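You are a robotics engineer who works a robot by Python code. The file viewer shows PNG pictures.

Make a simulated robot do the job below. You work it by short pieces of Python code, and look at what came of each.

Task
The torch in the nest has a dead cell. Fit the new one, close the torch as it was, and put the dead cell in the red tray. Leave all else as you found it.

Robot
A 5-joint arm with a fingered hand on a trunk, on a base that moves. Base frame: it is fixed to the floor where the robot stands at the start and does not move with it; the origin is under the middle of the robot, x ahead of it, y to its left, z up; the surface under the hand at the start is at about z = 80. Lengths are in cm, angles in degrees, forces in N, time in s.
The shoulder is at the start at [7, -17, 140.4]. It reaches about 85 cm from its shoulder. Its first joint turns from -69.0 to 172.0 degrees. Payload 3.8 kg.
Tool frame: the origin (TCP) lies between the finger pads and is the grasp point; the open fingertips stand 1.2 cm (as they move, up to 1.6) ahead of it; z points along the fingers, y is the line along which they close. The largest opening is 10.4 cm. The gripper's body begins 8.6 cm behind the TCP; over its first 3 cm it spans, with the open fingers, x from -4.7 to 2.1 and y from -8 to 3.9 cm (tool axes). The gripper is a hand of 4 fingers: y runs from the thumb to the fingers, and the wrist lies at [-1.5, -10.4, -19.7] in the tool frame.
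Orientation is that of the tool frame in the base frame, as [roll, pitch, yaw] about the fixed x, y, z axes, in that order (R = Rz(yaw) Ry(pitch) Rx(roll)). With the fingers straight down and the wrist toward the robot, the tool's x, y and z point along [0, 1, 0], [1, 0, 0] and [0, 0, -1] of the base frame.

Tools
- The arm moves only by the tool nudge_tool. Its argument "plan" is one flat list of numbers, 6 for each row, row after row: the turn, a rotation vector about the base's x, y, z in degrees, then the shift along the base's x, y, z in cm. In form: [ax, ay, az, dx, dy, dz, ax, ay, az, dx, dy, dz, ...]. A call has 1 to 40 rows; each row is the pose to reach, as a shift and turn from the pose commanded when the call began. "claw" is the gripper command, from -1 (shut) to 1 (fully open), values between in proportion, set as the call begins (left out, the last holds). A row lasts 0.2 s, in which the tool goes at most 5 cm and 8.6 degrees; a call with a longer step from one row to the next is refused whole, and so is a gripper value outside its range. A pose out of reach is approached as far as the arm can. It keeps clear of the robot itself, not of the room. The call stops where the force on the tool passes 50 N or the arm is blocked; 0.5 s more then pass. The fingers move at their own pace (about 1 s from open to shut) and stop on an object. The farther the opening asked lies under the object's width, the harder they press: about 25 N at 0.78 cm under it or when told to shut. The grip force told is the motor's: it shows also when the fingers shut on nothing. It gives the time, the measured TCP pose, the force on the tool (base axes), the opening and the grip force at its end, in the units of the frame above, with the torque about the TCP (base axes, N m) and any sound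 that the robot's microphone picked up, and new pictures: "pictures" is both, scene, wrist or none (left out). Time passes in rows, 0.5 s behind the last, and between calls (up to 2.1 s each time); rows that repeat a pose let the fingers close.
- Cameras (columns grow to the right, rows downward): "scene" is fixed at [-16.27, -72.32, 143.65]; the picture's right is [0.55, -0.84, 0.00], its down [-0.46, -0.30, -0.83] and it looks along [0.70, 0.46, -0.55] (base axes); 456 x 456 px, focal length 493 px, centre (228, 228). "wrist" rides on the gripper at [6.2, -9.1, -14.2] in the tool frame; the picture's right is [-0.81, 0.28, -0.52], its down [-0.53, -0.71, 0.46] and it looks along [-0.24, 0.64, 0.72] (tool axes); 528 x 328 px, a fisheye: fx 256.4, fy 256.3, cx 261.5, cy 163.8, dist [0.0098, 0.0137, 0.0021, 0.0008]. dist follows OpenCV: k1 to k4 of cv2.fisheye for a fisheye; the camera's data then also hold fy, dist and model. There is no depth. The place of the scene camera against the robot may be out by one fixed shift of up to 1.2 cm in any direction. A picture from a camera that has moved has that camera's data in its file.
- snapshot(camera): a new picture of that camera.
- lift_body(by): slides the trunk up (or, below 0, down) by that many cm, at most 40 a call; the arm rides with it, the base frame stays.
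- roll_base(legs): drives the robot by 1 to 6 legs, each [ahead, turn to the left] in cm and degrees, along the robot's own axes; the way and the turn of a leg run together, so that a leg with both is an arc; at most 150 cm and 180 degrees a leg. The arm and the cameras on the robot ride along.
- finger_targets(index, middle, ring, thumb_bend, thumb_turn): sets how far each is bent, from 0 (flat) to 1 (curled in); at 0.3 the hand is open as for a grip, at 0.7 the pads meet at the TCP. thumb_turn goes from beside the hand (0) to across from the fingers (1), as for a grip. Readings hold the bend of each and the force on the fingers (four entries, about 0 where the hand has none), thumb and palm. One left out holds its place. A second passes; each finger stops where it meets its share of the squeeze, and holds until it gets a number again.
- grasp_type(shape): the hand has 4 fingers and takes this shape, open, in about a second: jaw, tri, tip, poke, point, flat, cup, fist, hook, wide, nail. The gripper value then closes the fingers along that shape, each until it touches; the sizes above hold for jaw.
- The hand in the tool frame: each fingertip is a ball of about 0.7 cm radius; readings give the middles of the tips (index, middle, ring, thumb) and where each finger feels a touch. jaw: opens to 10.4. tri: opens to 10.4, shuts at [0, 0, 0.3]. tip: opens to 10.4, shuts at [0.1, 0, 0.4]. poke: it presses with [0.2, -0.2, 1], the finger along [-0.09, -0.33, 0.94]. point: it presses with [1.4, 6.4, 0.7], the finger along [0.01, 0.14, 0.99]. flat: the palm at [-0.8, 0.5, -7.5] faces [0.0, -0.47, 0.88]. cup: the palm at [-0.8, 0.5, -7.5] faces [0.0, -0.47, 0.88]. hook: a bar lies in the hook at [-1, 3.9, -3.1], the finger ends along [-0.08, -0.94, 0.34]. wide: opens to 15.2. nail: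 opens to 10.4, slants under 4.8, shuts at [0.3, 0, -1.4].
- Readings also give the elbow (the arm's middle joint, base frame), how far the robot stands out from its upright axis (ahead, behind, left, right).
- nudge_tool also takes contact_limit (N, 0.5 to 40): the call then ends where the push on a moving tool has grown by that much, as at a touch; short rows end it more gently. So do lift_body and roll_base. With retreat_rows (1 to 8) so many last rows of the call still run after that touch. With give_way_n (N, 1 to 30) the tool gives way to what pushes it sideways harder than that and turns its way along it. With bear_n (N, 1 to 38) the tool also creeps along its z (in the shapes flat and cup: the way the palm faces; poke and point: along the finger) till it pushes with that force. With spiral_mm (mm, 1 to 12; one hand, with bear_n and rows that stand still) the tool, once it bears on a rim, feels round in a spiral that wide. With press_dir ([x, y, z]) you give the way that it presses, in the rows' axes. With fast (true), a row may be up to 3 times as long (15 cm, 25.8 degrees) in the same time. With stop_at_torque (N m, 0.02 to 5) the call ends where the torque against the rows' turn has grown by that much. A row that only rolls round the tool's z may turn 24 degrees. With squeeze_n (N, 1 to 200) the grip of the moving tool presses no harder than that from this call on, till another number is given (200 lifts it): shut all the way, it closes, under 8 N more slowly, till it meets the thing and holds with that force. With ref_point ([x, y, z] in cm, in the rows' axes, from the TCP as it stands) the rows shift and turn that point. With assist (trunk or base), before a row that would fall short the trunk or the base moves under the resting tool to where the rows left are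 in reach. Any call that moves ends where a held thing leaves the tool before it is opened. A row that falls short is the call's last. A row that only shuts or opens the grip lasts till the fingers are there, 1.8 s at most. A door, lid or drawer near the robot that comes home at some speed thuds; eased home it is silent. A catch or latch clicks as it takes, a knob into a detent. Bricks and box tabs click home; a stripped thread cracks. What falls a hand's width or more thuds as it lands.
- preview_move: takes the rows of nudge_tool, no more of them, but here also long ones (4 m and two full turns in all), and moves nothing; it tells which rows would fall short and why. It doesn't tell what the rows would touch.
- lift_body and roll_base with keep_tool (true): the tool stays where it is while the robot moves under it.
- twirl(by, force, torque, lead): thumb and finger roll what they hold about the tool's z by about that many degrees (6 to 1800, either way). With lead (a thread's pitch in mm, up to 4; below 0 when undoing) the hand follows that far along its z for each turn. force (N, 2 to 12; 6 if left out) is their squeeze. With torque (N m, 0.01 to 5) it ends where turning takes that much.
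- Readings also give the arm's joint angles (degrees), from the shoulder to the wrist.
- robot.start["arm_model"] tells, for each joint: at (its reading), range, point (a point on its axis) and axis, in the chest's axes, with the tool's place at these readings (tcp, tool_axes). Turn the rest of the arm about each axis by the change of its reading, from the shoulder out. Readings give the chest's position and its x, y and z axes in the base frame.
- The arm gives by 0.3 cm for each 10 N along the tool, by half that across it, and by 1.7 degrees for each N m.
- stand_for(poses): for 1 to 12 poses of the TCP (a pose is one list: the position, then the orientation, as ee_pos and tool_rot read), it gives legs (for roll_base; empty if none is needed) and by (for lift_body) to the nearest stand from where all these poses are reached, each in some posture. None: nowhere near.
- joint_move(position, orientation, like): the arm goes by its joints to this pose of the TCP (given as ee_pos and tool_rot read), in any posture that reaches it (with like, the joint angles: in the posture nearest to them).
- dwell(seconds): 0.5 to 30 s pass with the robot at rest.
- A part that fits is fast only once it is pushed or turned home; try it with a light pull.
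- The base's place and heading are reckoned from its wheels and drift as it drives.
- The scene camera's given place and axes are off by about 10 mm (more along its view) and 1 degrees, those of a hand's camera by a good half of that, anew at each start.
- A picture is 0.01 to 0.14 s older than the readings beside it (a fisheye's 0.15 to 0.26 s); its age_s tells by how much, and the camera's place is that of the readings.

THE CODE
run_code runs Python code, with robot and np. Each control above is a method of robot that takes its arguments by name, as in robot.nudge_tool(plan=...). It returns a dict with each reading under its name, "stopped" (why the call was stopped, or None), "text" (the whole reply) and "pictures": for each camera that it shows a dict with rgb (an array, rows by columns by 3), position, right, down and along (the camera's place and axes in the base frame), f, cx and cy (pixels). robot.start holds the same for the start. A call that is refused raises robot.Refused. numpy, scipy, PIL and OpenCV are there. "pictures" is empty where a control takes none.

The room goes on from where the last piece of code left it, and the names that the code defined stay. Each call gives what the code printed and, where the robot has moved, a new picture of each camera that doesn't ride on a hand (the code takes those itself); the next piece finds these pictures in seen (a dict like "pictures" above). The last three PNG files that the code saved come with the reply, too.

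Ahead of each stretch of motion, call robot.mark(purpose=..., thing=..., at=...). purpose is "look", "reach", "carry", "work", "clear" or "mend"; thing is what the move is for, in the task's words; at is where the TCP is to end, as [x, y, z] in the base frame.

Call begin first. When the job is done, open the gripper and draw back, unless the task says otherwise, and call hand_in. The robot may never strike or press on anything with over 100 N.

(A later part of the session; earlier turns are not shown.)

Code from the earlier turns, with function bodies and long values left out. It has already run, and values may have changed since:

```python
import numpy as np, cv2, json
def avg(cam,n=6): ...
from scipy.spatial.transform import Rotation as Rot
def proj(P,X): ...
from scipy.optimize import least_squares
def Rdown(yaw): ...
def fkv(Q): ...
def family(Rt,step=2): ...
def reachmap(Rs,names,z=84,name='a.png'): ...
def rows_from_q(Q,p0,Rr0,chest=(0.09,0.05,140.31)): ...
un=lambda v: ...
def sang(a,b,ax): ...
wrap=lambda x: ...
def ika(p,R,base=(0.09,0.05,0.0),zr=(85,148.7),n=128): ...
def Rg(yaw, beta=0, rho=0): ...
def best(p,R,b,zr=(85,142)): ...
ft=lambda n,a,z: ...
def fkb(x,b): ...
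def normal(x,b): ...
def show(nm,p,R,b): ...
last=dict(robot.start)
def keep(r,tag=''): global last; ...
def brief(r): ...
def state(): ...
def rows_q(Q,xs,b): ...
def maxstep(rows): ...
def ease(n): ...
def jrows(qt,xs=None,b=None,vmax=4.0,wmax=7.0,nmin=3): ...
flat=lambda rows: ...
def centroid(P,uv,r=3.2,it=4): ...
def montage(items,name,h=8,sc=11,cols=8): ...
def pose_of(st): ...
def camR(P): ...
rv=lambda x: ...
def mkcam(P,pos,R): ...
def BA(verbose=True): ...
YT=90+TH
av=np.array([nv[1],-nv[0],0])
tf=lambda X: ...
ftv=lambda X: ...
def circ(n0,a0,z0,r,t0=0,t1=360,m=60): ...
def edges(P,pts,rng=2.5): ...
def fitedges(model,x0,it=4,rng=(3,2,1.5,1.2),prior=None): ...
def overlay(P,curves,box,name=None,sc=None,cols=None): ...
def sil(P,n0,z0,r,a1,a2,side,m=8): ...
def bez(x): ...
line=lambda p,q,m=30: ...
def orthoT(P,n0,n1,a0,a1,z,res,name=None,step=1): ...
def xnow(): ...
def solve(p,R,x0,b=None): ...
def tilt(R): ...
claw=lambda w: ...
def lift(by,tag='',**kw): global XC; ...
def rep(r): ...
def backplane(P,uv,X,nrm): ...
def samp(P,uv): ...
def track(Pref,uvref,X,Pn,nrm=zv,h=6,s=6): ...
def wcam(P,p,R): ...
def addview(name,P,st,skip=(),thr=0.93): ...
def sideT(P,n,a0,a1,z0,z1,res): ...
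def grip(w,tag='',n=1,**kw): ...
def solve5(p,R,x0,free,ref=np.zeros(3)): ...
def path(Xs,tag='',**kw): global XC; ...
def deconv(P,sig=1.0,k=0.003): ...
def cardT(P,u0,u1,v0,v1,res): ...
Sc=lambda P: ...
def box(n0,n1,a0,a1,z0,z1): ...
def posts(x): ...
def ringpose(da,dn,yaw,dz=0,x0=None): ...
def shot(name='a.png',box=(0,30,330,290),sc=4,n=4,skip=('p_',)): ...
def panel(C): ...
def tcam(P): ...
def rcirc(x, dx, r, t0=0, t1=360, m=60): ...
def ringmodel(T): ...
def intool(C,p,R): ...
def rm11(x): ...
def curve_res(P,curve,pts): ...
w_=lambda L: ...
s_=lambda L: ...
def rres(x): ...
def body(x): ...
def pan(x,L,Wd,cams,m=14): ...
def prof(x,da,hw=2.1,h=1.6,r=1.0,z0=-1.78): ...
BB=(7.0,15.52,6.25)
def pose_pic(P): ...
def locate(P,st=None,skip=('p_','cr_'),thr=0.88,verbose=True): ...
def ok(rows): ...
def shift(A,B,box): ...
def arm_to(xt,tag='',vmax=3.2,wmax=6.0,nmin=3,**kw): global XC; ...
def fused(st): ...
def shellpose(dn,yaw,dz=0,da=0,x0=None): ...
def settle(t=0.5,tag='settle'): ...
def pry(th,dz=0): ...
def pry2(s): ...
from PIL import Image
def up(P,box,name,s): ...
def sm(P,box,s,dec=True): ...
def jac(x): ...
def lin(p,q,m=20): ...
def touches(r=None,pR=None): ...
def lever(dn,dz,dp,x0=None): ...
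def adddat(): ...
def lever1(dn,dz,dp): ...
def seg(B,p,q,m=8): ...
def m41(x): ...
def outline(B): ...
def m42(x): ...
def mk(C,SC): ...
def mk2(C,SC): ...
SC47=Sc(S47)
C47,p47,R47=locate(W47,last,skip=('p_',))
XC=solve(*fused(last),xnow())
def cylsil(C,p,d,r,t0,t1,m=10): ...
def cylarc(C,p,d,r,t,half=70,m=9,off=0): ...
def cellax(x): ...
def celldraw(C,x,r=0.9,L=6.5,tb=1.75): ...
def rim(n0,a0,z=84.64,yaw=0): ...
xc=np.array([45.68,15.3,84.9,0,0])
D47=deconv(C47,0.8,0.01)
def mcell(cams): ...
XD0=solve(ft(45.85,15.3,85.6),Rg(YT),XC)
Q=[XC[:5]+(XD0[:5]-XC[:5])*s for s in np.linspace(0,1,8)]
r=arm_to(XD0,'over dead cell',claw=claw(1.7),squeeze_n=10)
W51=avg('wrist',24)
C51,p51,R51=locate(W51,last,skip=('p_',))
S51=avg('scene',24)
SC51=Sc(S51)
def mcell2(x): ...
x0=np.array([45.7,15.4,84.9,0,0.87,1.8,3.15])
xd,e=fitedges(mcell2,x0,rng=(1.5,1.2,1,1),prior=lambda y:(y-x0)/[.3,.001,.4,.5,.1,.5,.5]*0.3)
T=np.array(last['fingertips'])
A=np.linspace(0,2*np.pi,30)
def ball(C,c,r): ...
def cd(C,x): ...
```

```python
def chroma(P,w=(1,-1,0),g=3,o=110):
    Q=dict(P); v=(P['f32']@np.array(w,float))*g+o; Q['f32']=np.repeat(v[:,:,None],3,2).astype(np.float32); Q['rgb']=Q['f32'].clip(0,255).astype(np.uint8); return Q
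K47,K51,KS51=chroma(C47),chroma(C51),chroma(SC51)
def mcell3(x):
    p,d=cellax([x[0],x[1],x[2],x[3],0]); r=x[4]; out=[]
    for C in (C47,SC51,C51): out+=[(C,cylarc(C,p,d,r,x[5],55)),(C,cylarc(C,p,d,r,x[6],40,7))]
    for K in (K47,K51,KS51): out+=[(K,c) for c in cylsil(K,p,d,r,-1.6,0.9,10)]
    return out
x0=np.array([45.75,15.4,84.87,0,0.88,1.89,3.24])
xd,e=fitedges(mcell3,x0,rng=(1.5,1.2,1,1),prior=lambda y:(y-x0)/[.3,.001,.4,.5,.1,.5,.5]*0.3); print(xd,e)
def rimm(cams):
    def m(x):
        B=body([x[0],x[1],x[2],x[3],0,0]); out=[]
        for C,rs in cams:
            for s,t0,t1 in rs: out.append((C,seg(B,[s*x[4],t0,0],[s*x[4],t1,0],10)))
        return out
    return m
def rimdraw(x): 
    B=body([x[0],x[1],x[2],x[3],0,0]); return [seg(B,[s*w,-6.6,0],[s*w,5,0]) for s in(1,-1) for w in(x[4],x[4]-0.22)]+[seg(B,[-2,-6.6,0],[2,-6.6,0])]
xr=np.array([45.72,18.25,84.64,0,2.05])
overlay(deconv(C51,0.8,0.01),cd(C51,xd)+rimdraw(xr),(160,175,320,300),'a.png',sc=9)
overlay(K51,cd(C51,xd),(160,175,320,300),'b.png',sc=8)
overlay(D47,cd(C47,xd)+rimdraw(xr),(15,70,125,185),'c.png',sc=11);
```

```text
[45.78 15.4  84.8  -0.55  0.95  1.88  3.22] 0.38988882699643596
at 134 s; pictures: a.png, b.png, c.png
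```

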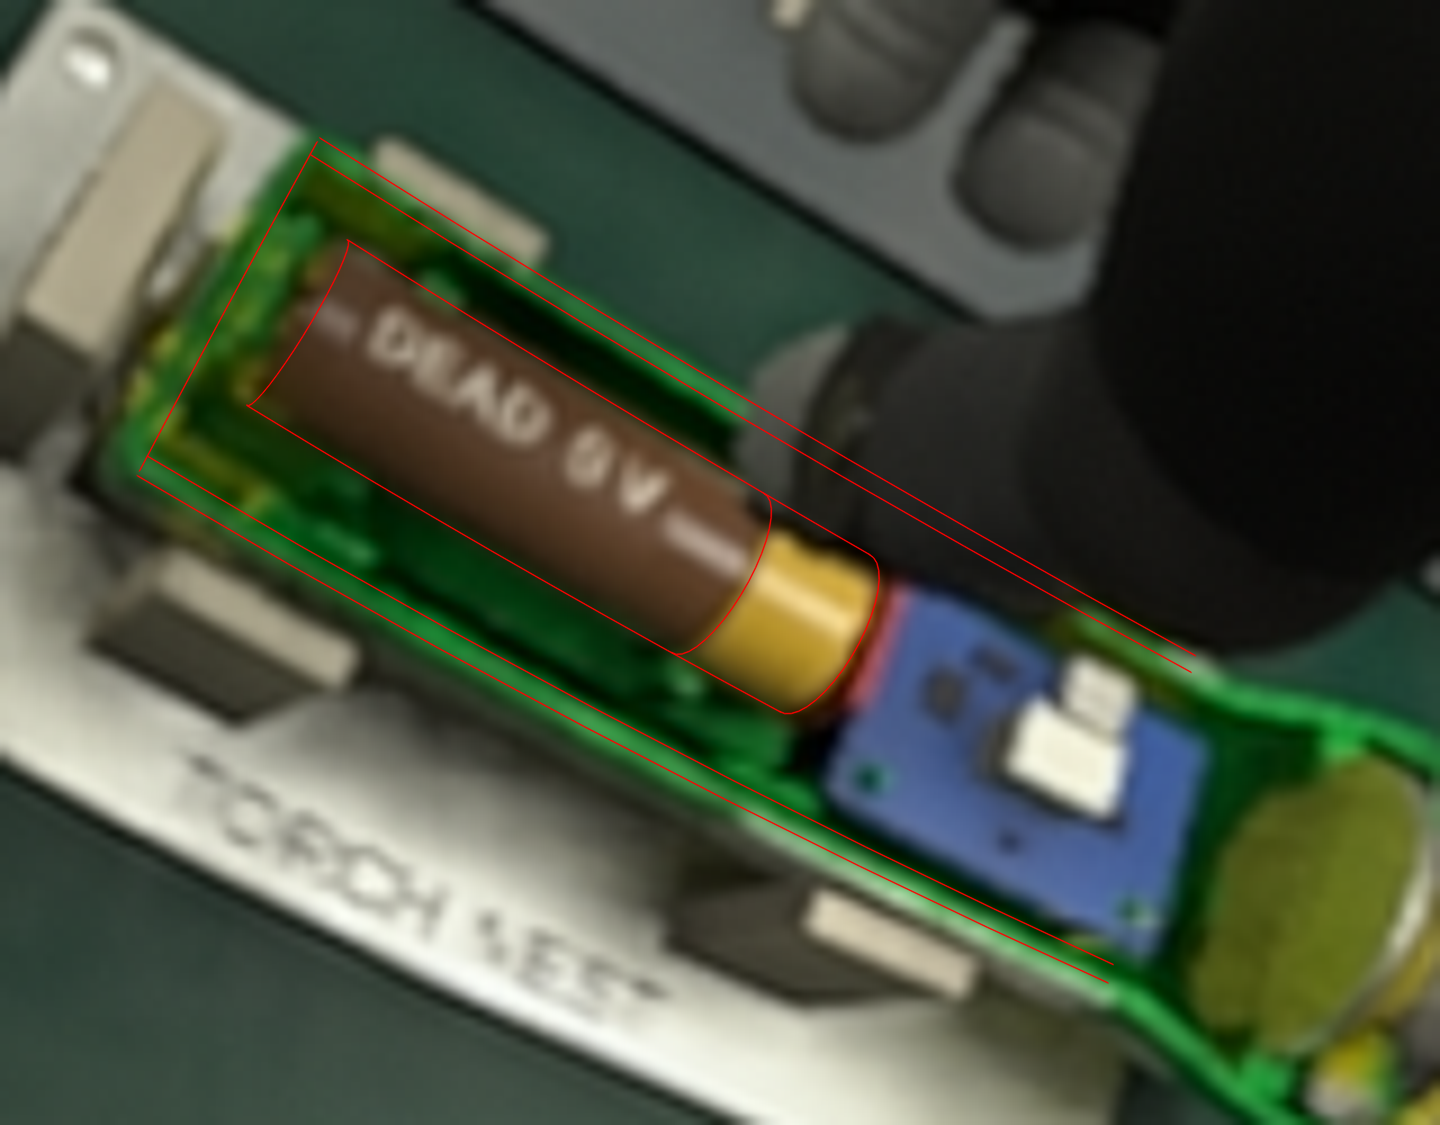

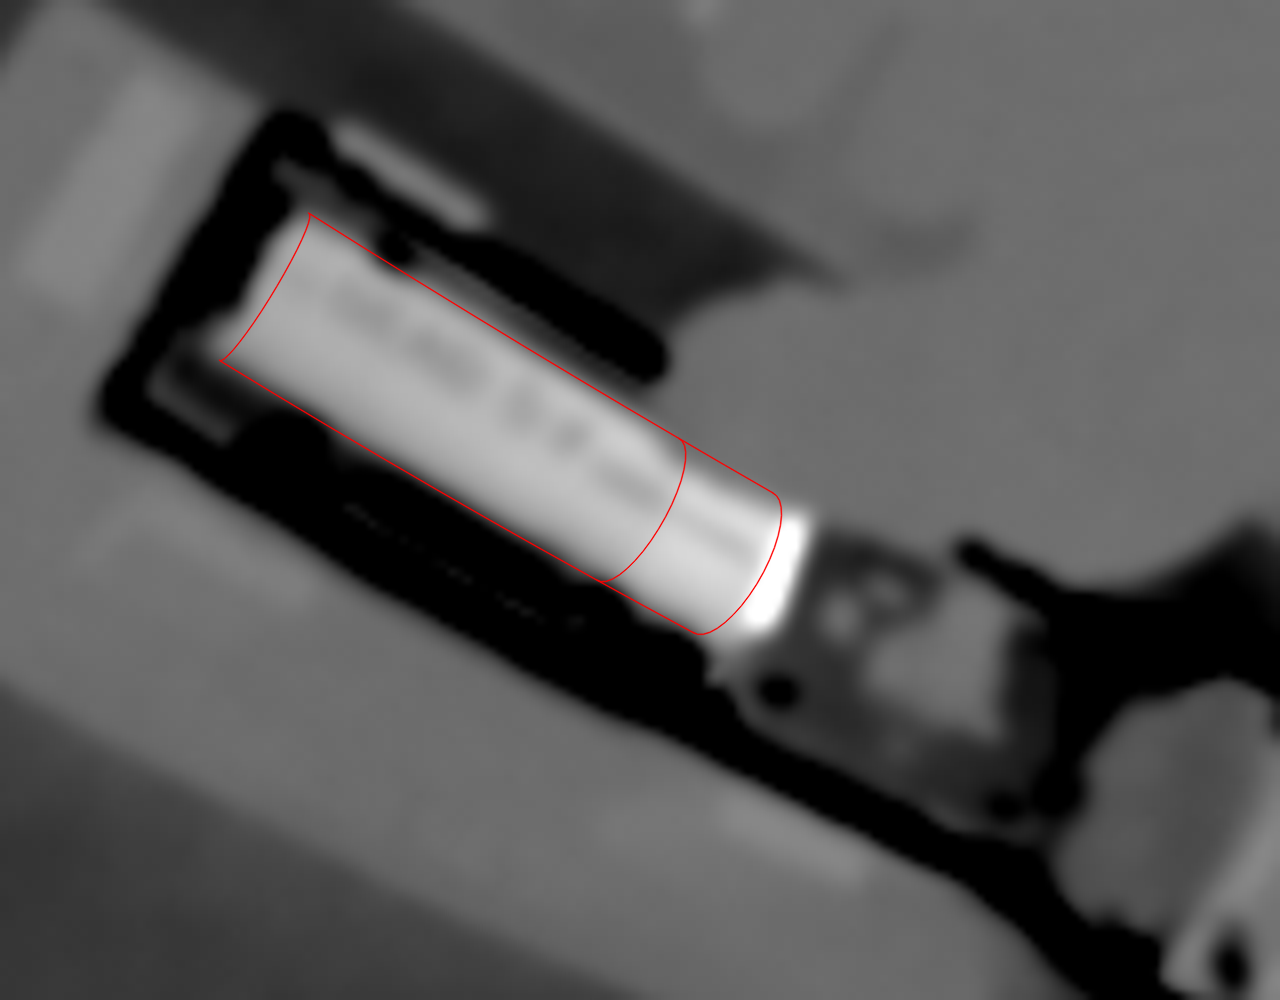

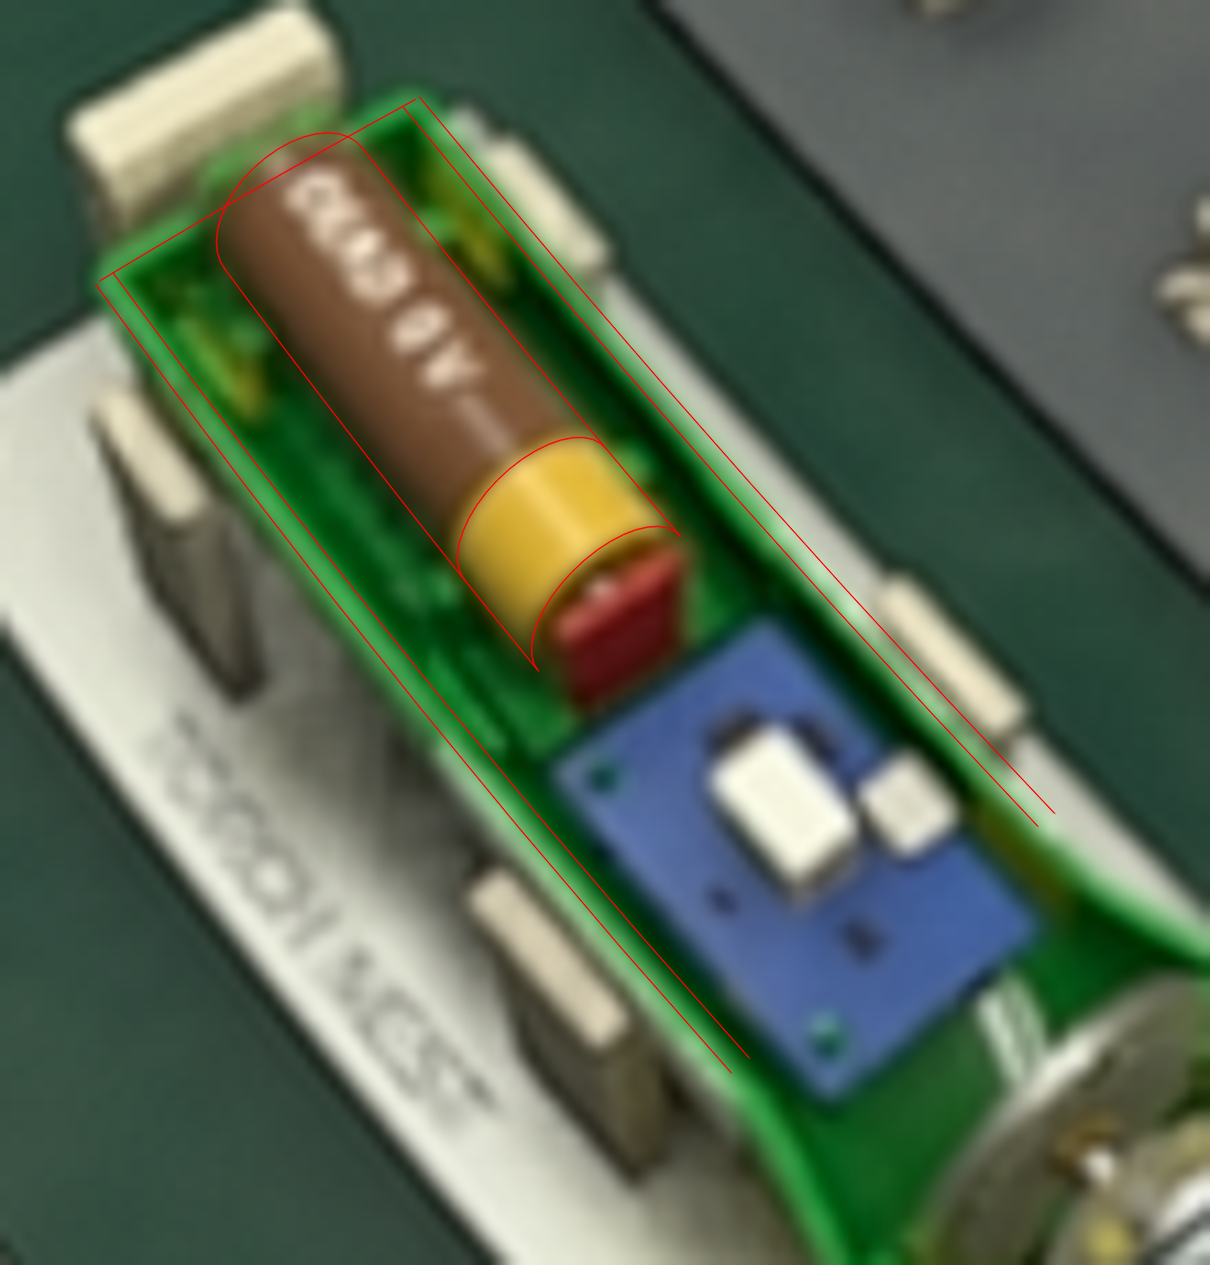

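```python
def retarget(ptrue,Rtrue,pm,Rm):
    """joint state that puts the true pose at (ptrue,Rtrue), given the present true pose (pm,Rm)"""
    pc,Rc=fkb(XC,BB); return solve(pc+(ptrue-pm),Rtrue@Rm.T@Rc,XC)
pm,Rm=0.75*p51+0.25*fused(last)[0],Rot.from_matrix([R51,fused(last)[1]]).mean().as_matrix()
XD1=retarget(ft(45.75,15.42,85.6),Rg(YT-0.5),pm,Rm); print(XD1,XC)
r=arm_to(XD1,'centre',claw=claw(1.35))
r=lift(XD1[5]+1.2-XC[5],'down to cell')
r=settle()
W52=avg('wrist',16); C52,p52,R52=locate(W52,last,skip=('p_',)); touches(pR=(p52,R52)); T=np.array(last['fingertips'])
overlay(deconv(C52,0.8,0.01),cd(C52,xd)+rimdraw(xr)+[ball(C52,p52+R52@T[k],0.7) for k in(0,1,3)],(170,130,330,260),'a.png',sc=9);
```

```text
[-48.76  64.02 105.19 -29.73  81.65 137.21] [-48.71  64.38 105.15 -29.52  81.42 142.8 ]
[centre] t=135.3 stop=None cmd [45.64 15.3  91.2 ] [0.15 0.2  0.55] meas [45.61 15.29 91.21] [ 0.1  -0.09  0.72] F(n,a,z) [ 0.74 -0.31  0.1 ] T [-0.02 -0.    0.01] w 1.17 gf 0.1 chest 142.84
     tips [[0.79, 1.29, 0.41], [-0.91, 1.28, 0.33], [-2.53, -0.74, -5.48], [-0.03, -1.41, 0.27]] ff [0.0, 0.0, 0.1, 0.0, 0.0, 0.1] {"joints allow a turn about the tool's z of": [10.0, -10.0]}
[down to cell] t=136.3 stop=None cmd [45.64 15.3  86.81] [0.15 0.2  0.55] meas [45.57 15.29 86.77] [0.16 0.03 0.72] F(n,a,z) [-0.18 -0.26  0.9 ] T [-0.02  0.02  0.01] w 1.17 gf 0.0 chest 138.37
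     tips [[0.79, 1.29, 0.41], [-0.91, 1.28, 0.33], [-2.53, -0.74, -5.48], [-0.03, -1.41, 0.27]] ff [0.1, 0.0, 0.0, 0.0, 0.0, 0.0] {}
[settle] t=136.8 stop=None cmd [45.64 15.3  86.81] [0.15 0.2  0.55] meas [45.56 15.32 86.8 ] [ 0.16 -0.15  0.63] F(n,a,z) [0.55 0.47 0.5 ] T [-0.01  0.02  0.  ] w 1.17 gf 0.1 chest 138.41
     tips [[0.79, 1.29, 0.41], [-0.91, 1.28, 0.33], [-2.53, -0.74, -5.48], [-0.03, -1.41, 0.27]] ff [0.0, 0.0, 0.1, 0.0, 0.0, 0.1] {'mean force': [0.27, -0.27, 0.2]}
locate 11 pts med 0.27 bad [] [45.72 15.25 86.85] [ 0.09 -0.12  0.71] | reading [45.72 15.16 86.88] [0.05 0.05 0.48]
    I   0.0 N tip [47.02 14.47 86.44] off None
    M   0.0 N tip [46.99 16.17 86.52] off None
    R   0.1 N tip [44.96 17.75 92.34] off None
    T   0.0 N tip [44.31 15.26 86.59] off None
at 137 s; pictures: scene, a.png
```

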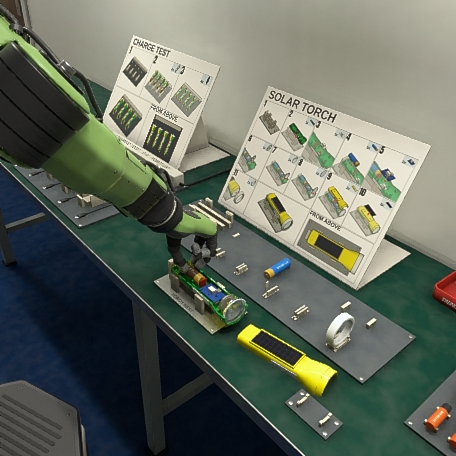

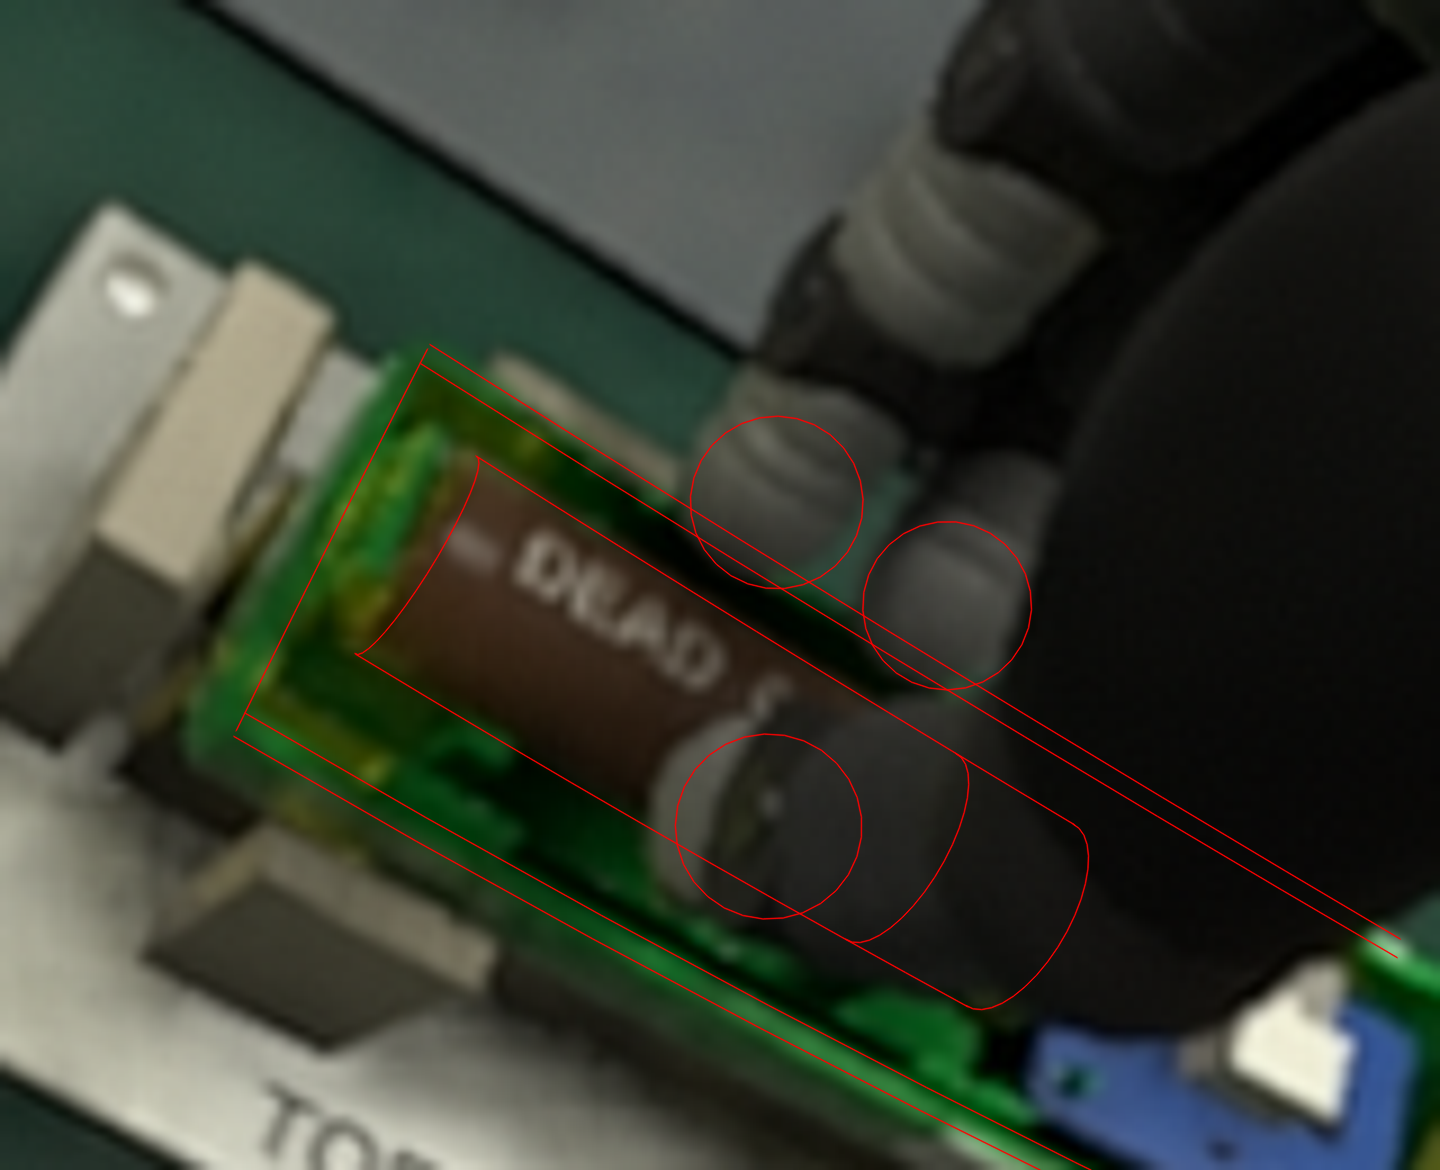

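```python
r=lift(-1.4,'onto cell',contact_limit=5.0); touches()
W53=avg('wrist',16); C53,p53,R53=locate(W53,last,skip=('p_',)); T=np.array(last['fingertips'])
overlay(deconv(C53,0.8,0.01),cd(C53,xd)+rimdraw(xr),(170,130,330,260),'a.png',sc=9);
```

```text
[onto cell] t=138.4 stop=the force on the tool changed by as much as was asked; the commanded pose is now the measured one cmd [45.64 15.3  86.81] [0.15 0.2  0.55] meas [45.71 15.25 85.82] [ 0.2  -0.11  0.73] F(n,a,z) [-0.92  0.05  1.  ] T [ 0.02  0.02 -0.03] w 1.3 gf 0.1 chest 137.31
     tips [[0.92, 1.37, 0.47], [-0.8, 1.46, 0.42], [-2.53, -0.74, -5.48], [0.01, -1.48, 0.27]] ff [1.7, 0.1, 0.0, 0.1, 0.5, 0.0] {'touch': [[1.14, 1.34, 0.83], None, None, [-0.02, -0.82, 0.55]]}
    I   1.7 N tip [47.09 14.35 85.34] off [-0.03 -0.22 -0.36]
    M   0.1 N tip [47.16 16.07 85.39] off None
    R   0.0 N tip [44.96 17.77 91.3 ] off None
    T   0.5 N tip [44.23 15.23 85.55] off [ 0.66  0.04 -0.28]
locate 11 pts med 0.29 bad [('nc_nl', np.float64(0.9))] [45.83 15.24 85.91] [ 0.07 -0.13  0.67] | reading [45.88 15.25 85.81] [ 0.14 -0.14  0.71]
at 138 s; pictures: scene, a.png
```

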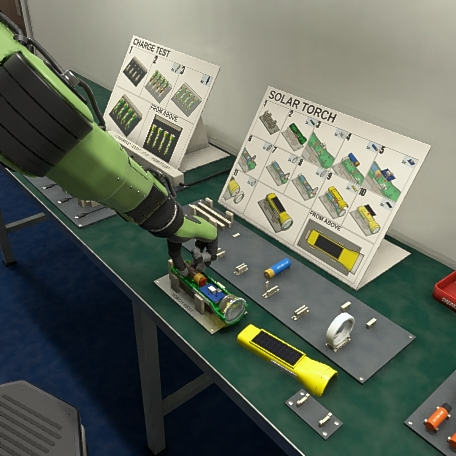

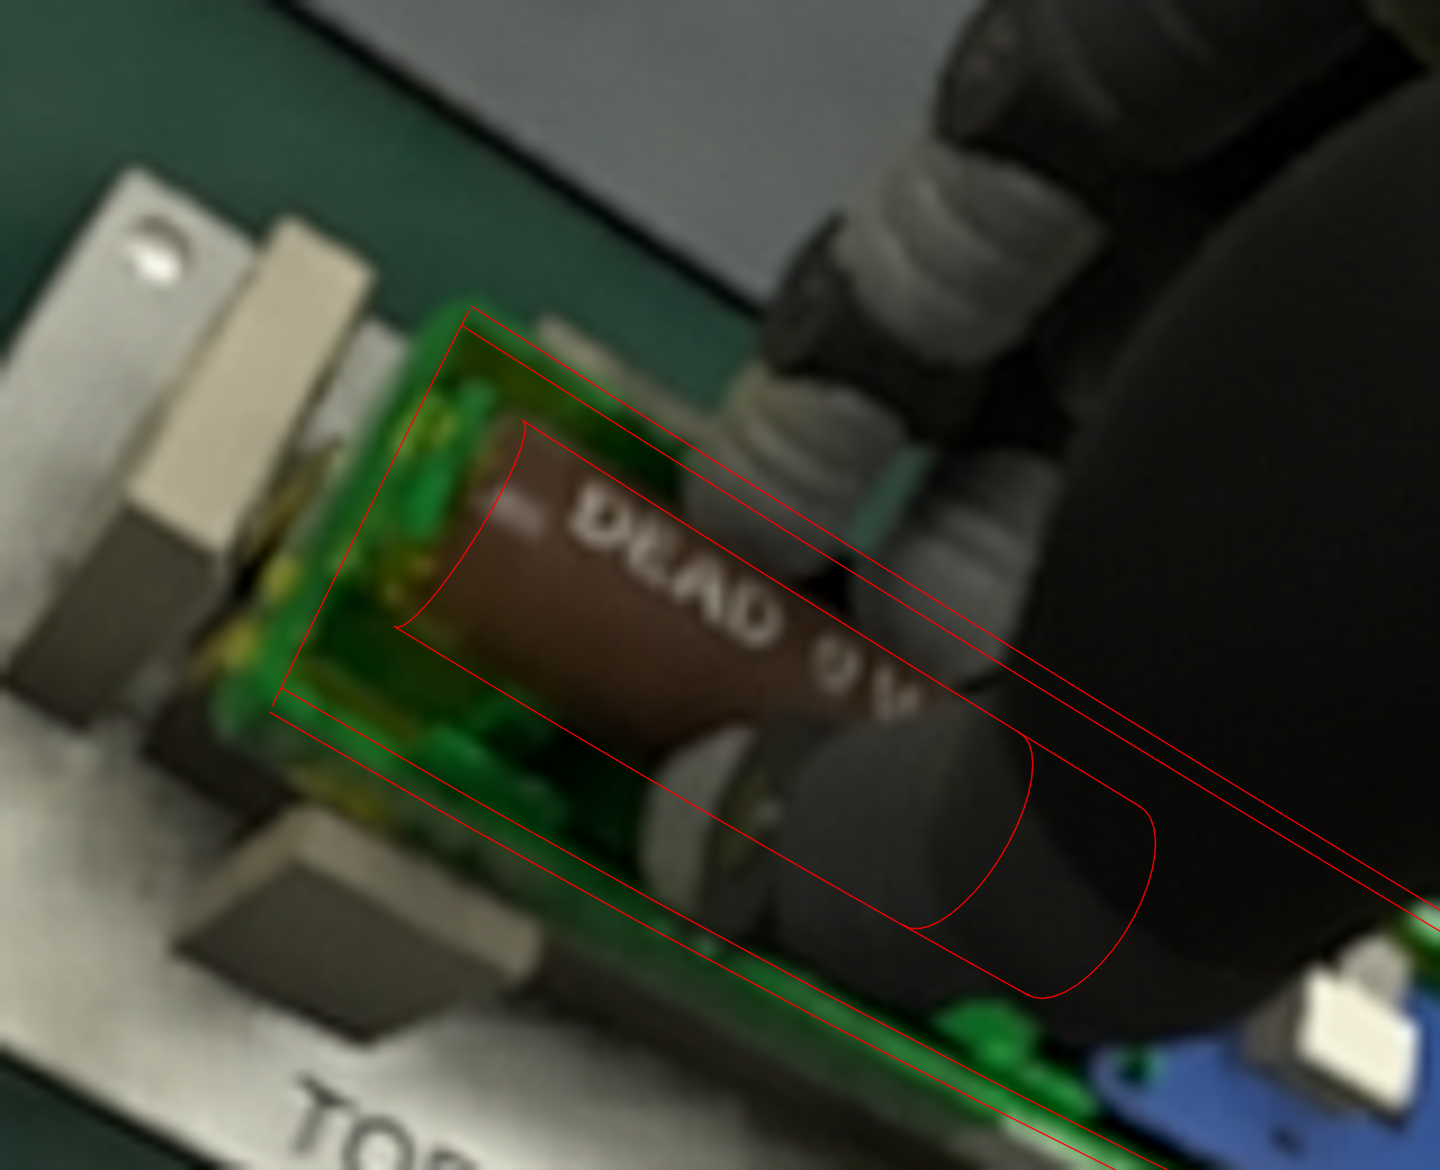

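```python
XC=solve(*fused(last),xnow()); print(XC)
def px(box,s,u,v): return np.array([box[0]+u/s,box[1]+v/s])
b51,b47,b52,b53=(160,175),(15,70),(170,130),(170,130)
P_={'far rear rib':[(C51,px(b51,9,440,288)),(C47,px(b47,11,432,228))],
 'near rear rib':[(C51,px(b51,9,345,495)),(C47,px(b47,11,252,335)),(C52,px(b52,9,490,752))],
 'near front rib':[(C51,px(b51,9,688,682)),(C47,px(b47,11,440,590))]}
for k,v in P_.items():
    s=least_squares(lambda X:np.concatenate([proj(C,ft(*X)[None])[0]-uv for C,uv in v]),[45,15,84.7]); print(k,s.x,np.abs(s.fun).max())
orthoT(deconv(C51,0.8,0.01),43,48.5,10.5,20,84.6,130,'a.png'); orthoT(D47,43,48.5,10.5,20,84.6,130,'b.png'); orthoT(deconv(C52,0.8,0.01),43,48.5,10.5,20,84.6,130,'c.png');
```

```text
[-48.89  64.48 105.73 -30.57  82.08 137.21]
far rear rib [46.94 13.44 84.75] 0.32572090949230414
near rear rib [44.56 13.51 84.82] 0.664414429578045
near front rib [44.53 17.4  84.82] 0.10647771032824949
at 138 s; pictures: a.png, b.png, c.png
```

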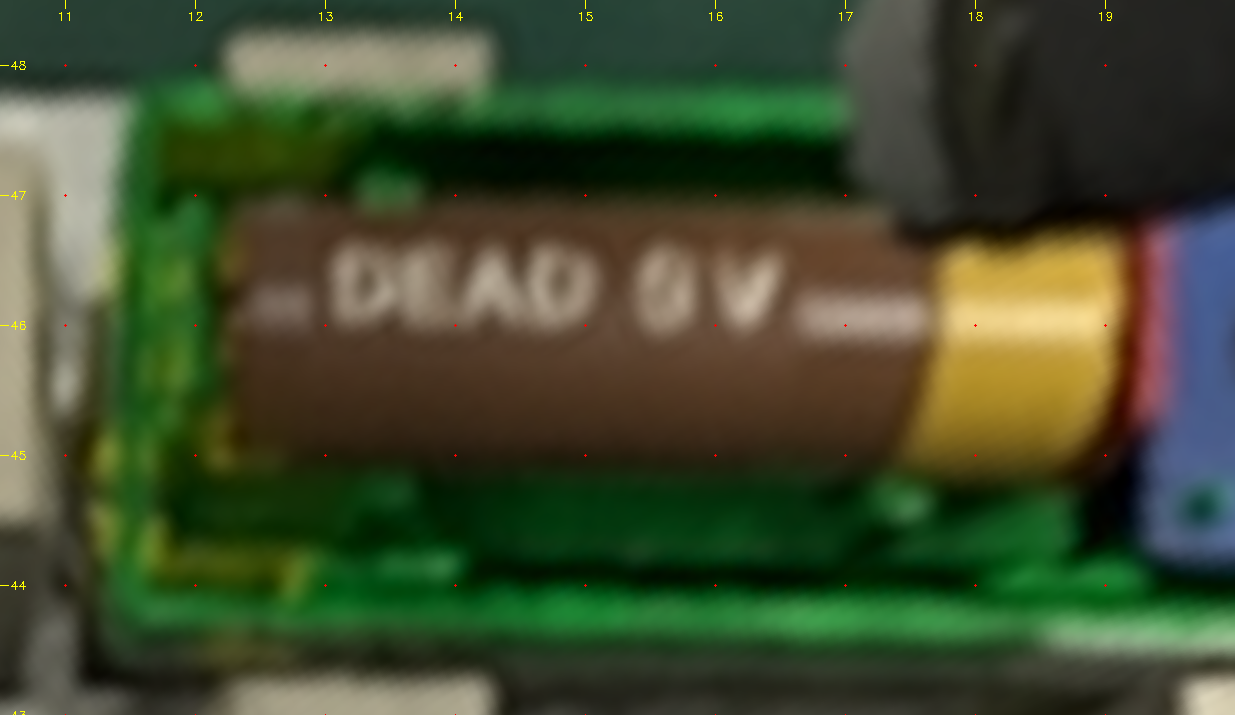

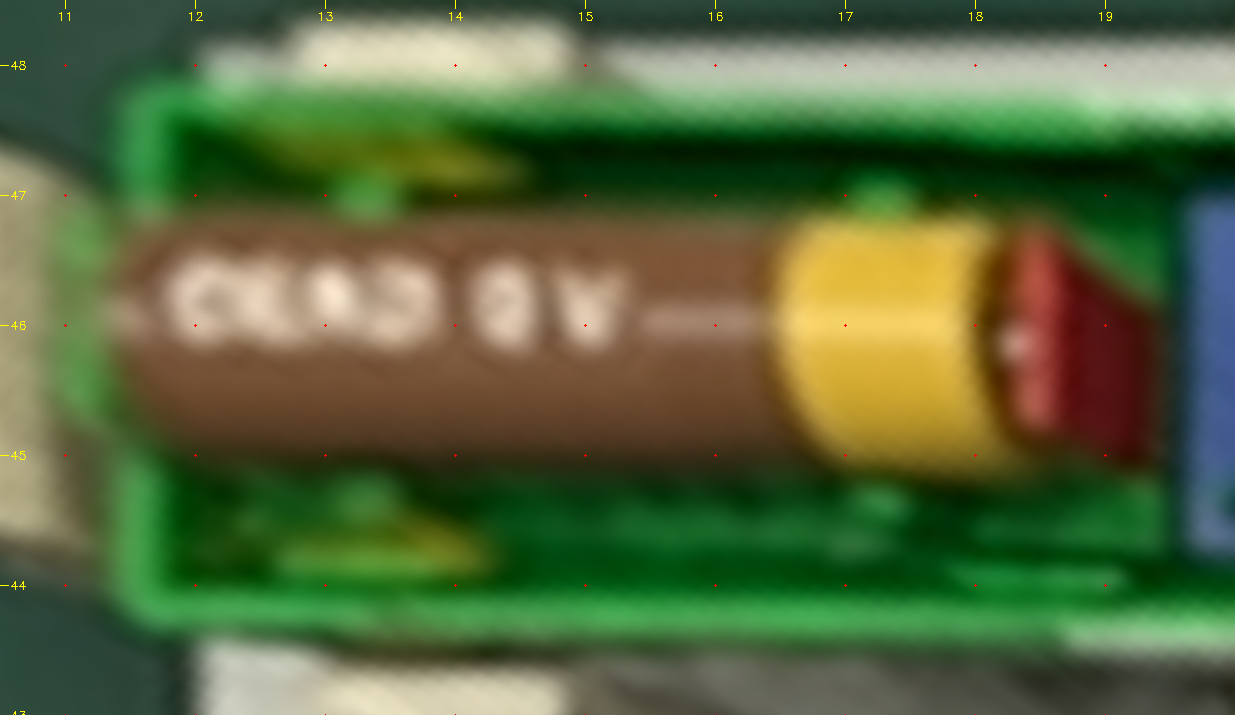

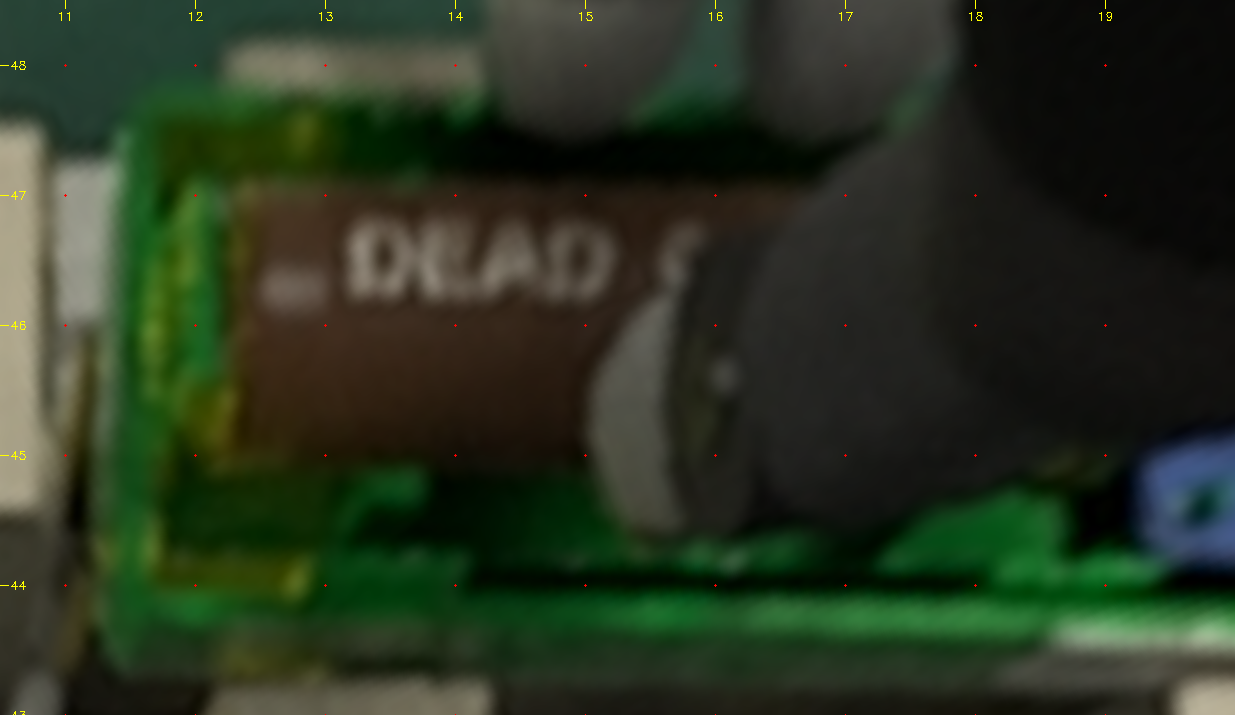

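```python
pc,Rc=fkb(XC,BB)
X1=solve5(pc+ftv([-0.03,0.22,0]),Rc,XC,av)[0]; X2,fr=solve5(pc+ftv([-0.03,0.22,-0.38]),Rc,XC,av); print(fr)
r=path([X1,X1+(X2-X1)*0.3,X1+(X2-X1)*0.7,X2,X2,X2,X2],'into gaps',contact_limit=12); touches(); print(tf(r.get('mean force',r['wrist_force'])))
```

```text
0.19630497854704018
[into gaps] t=140.3 stop=None cmd [45.68 15.47 85.44] [ 0.   -0.11  0.73] meas [45.76 15.38 85.66] [-0.26  0.15  0.66] F(n,a,z) [-2.87  0.49  8.9 ] T [0.05 0.02 0.  ] w 1.55 gf 6.2 chest 137.32
     tips [[0.78, 1.19, 0.23], [-0.97, 1.33, 0.31], [-2.52, -0.76, -6.24], [-0.01, -1.36, 0.19]] ff [9.2, 3.1, 0.1, 0.1, 10.0, 0.0] {'mean force': [-2.07, 0.24, 9.08], 'touch': [[0.97, 1.13, 0.64], [-0.86, 0.88, 0.49], None, [-0.01, -0.86, 0.38]], "joints allow a turn about the tool's z of": [60.0, -10.0]}
    I   9.2 N tip [46.96 14.61 85.43] off [-0.06 -0.19 -0.41]
    M   3.1 N tip [47.08 16.36 85.35] off [-0.45 -0.12 -0.18]
    R   0.1 N tip [44.95 17.91 91.89] off None
    T  10.0 N tip [44.4  15.37 85.46] off [ 0.5   0.01 -0.19]
[-2.06  0.33  9.08]
at 140 s; pictures: scene
```

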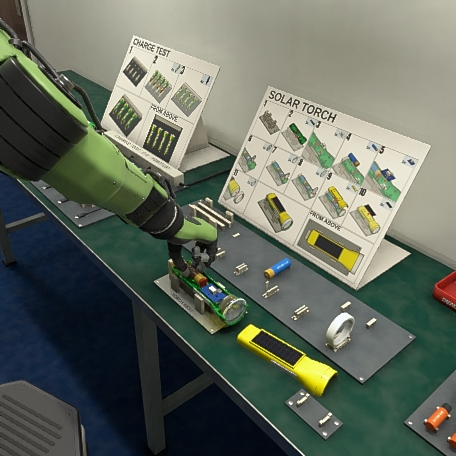

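```python
r=grip(None,'close cell',squeeze_n=12); touches(); print(tf(r.get('mean force',r['wrist_force'])))
W54=avg('wrist',12); C54,p54,R54=locate(W54,last,skip=('p_',)); S54=avg('scene',12)
robot.mark(purpose='carry',thing='dead cell',at=[float(v) for v in ft(43.3,48.2,82.5)])
r=lift(0.8,'try cell'); r=settle(); touches(); print(tf(r['mean force']))
W55=avg('wrist',12); C55,p55,R55=locate(W55,last,skip=('p_',)); S55=avg('scene',12)
a=overlay(deconv(C54,0.8,0.01),cd(C54,xd)+rimdraw(xr),(170,140,300,250),sc=6); b=overlay(deconv(C55,0.8,0.01),cd(C55,xd)+rimdraw(xr),(170,140,300,250),sc=6)
Image.fromarray(np.hstack([a,b])).save('a.png'); Image.fromarray(np.hstack([sm(S54,(160,245,255,335),8),sm(S55,(160,245,255,335),8)])).save('b.png')
```

```text
[close cell] t=140.9 stop=None cmd [45.68 15.47 85.44] [ 0.   -0.11  0.73] meas [45.76 15.38 85.67] [-0.26  0.15  0.66] F(n,a,z) [-1.23  0.45  8.7 ] T [0.05 0.05 0.  ] w 1.43 gf 12.5 chest 137.33
     tips [[0.78, 1.19, 0.23], [-0.97, 1.33, 0.31], [-2.44, -0.56, -6.5], [0.04, -1.31, 0.21]] ff [9.9, 4.1, 0.1, 0.1, 10.9, 0.0] {'mean force': [-1.75, 0.48, 8.41], 'touch': [[1.03, 1.07, 0.59], [-0.92, 0.79, 0.48], None, [0.03, -0.8, 0.43]], "joints allow a turn about the tool's z of": [60.0, -10.0]}
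    I   9.9 N tip [46.96 14.61 85.45] off [-0.12 -0.25 -0.36]
    M   4.1 N tip [47.08 16.36 85.36] off [-0.54 -0.06 -0.17]
    R   0.1 N tip [45.14 17.82 92.16] off None
    T  10.9 N tip [44.45 15.32 85.46] off [ 0.51  0.02 -0.22]
[-1.81  0.01  8.41]
locate 11 pts med 0.27 bad [('mc_nl', np.float64(1.0)), ('r_v2', np.float64(0.7)), ('r_pcb', np.float64(0.7))] [45.83 15.29 85.66] [-0.3  -0.01  0.65] | reading [45.73 15.32 85.6 ] [-0.23  0.13  0.46]
[try cell] t=141.7 stop=None cmd [45.68 15.47 86.24] [ 0.   -0.11  0.73] meas [45.68 15.55 86.19] [0.   0.   0.73] F(n,a,z) [ 0.56 -0.99 -0.3 ] T [ 0.01 -0.    0.04] w 1.26 gf 11.7 chest 138.06
     tips [[0.76, 1.29, 0.42], [-0.86, 1.26, 0.43], [-2.43, -0.41, -6.43], [-0.02, -1.16, 0.22]] ff [4.8, 4.3, 0.0, 0.0, 8.7, 0.0] {'touch': [[0.92, 0.92, 0.67], [-0.92, 0.83, 0.57], None, [0.0, -0.73, 0.47]]}
[settle] t=142.2 stop=None cmd [45.68 15.47 86.24] [ 0.   -0.11  0.73] meas [45.7  15.52 86.22] [-0.02  0.06  0.61] F(n,a,z) [0.25 0.14 0.3 ] T [0.01 0.03 0.  ] w 1.22 gf 12.0 chest 138.06
     tips [[0.93, 1.27, 0.35], [-0.86, 1.26, 0.43], [-2.43, -0.41, -6.43], [-0.05, -1.15, 0.28]] ff [4.9, 4.1, 0.0, 0.0, 9.2, 0.0] {'mean force': [-0.06, 0.12, -0.52], 'touch': [[0.91, 0.9, 0.6], [-0.89, 0.81, 0.65], None, [-0.04, -0.69, 0.51]]}
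    I   4.9 N tip [46.98 14.6  85.87] off [-0.37  0.02 -0.25]
    M   4.1 N tip [46.95 16.39 85.79] off [-0.45  0.02 -0.22]
    R   0.0 N tip [45.26 17.95 92.64] off None
    T   9.2 N tip [44.55 15.55 85.94] off [ 0.46 -0.01 -0.23]
[-0.09 -0.1  -0.52]
locate 11 pts med 0.33 bad [('mc_nl', np.float64(0.7))] [45.77 15.47 86.21] [-0.06 -0.01  0.67] | reading [45.83 15.47 86.17] [-0.06  0.07  0.49]
at 142 s; pictures: scene, a.png, b.png
```

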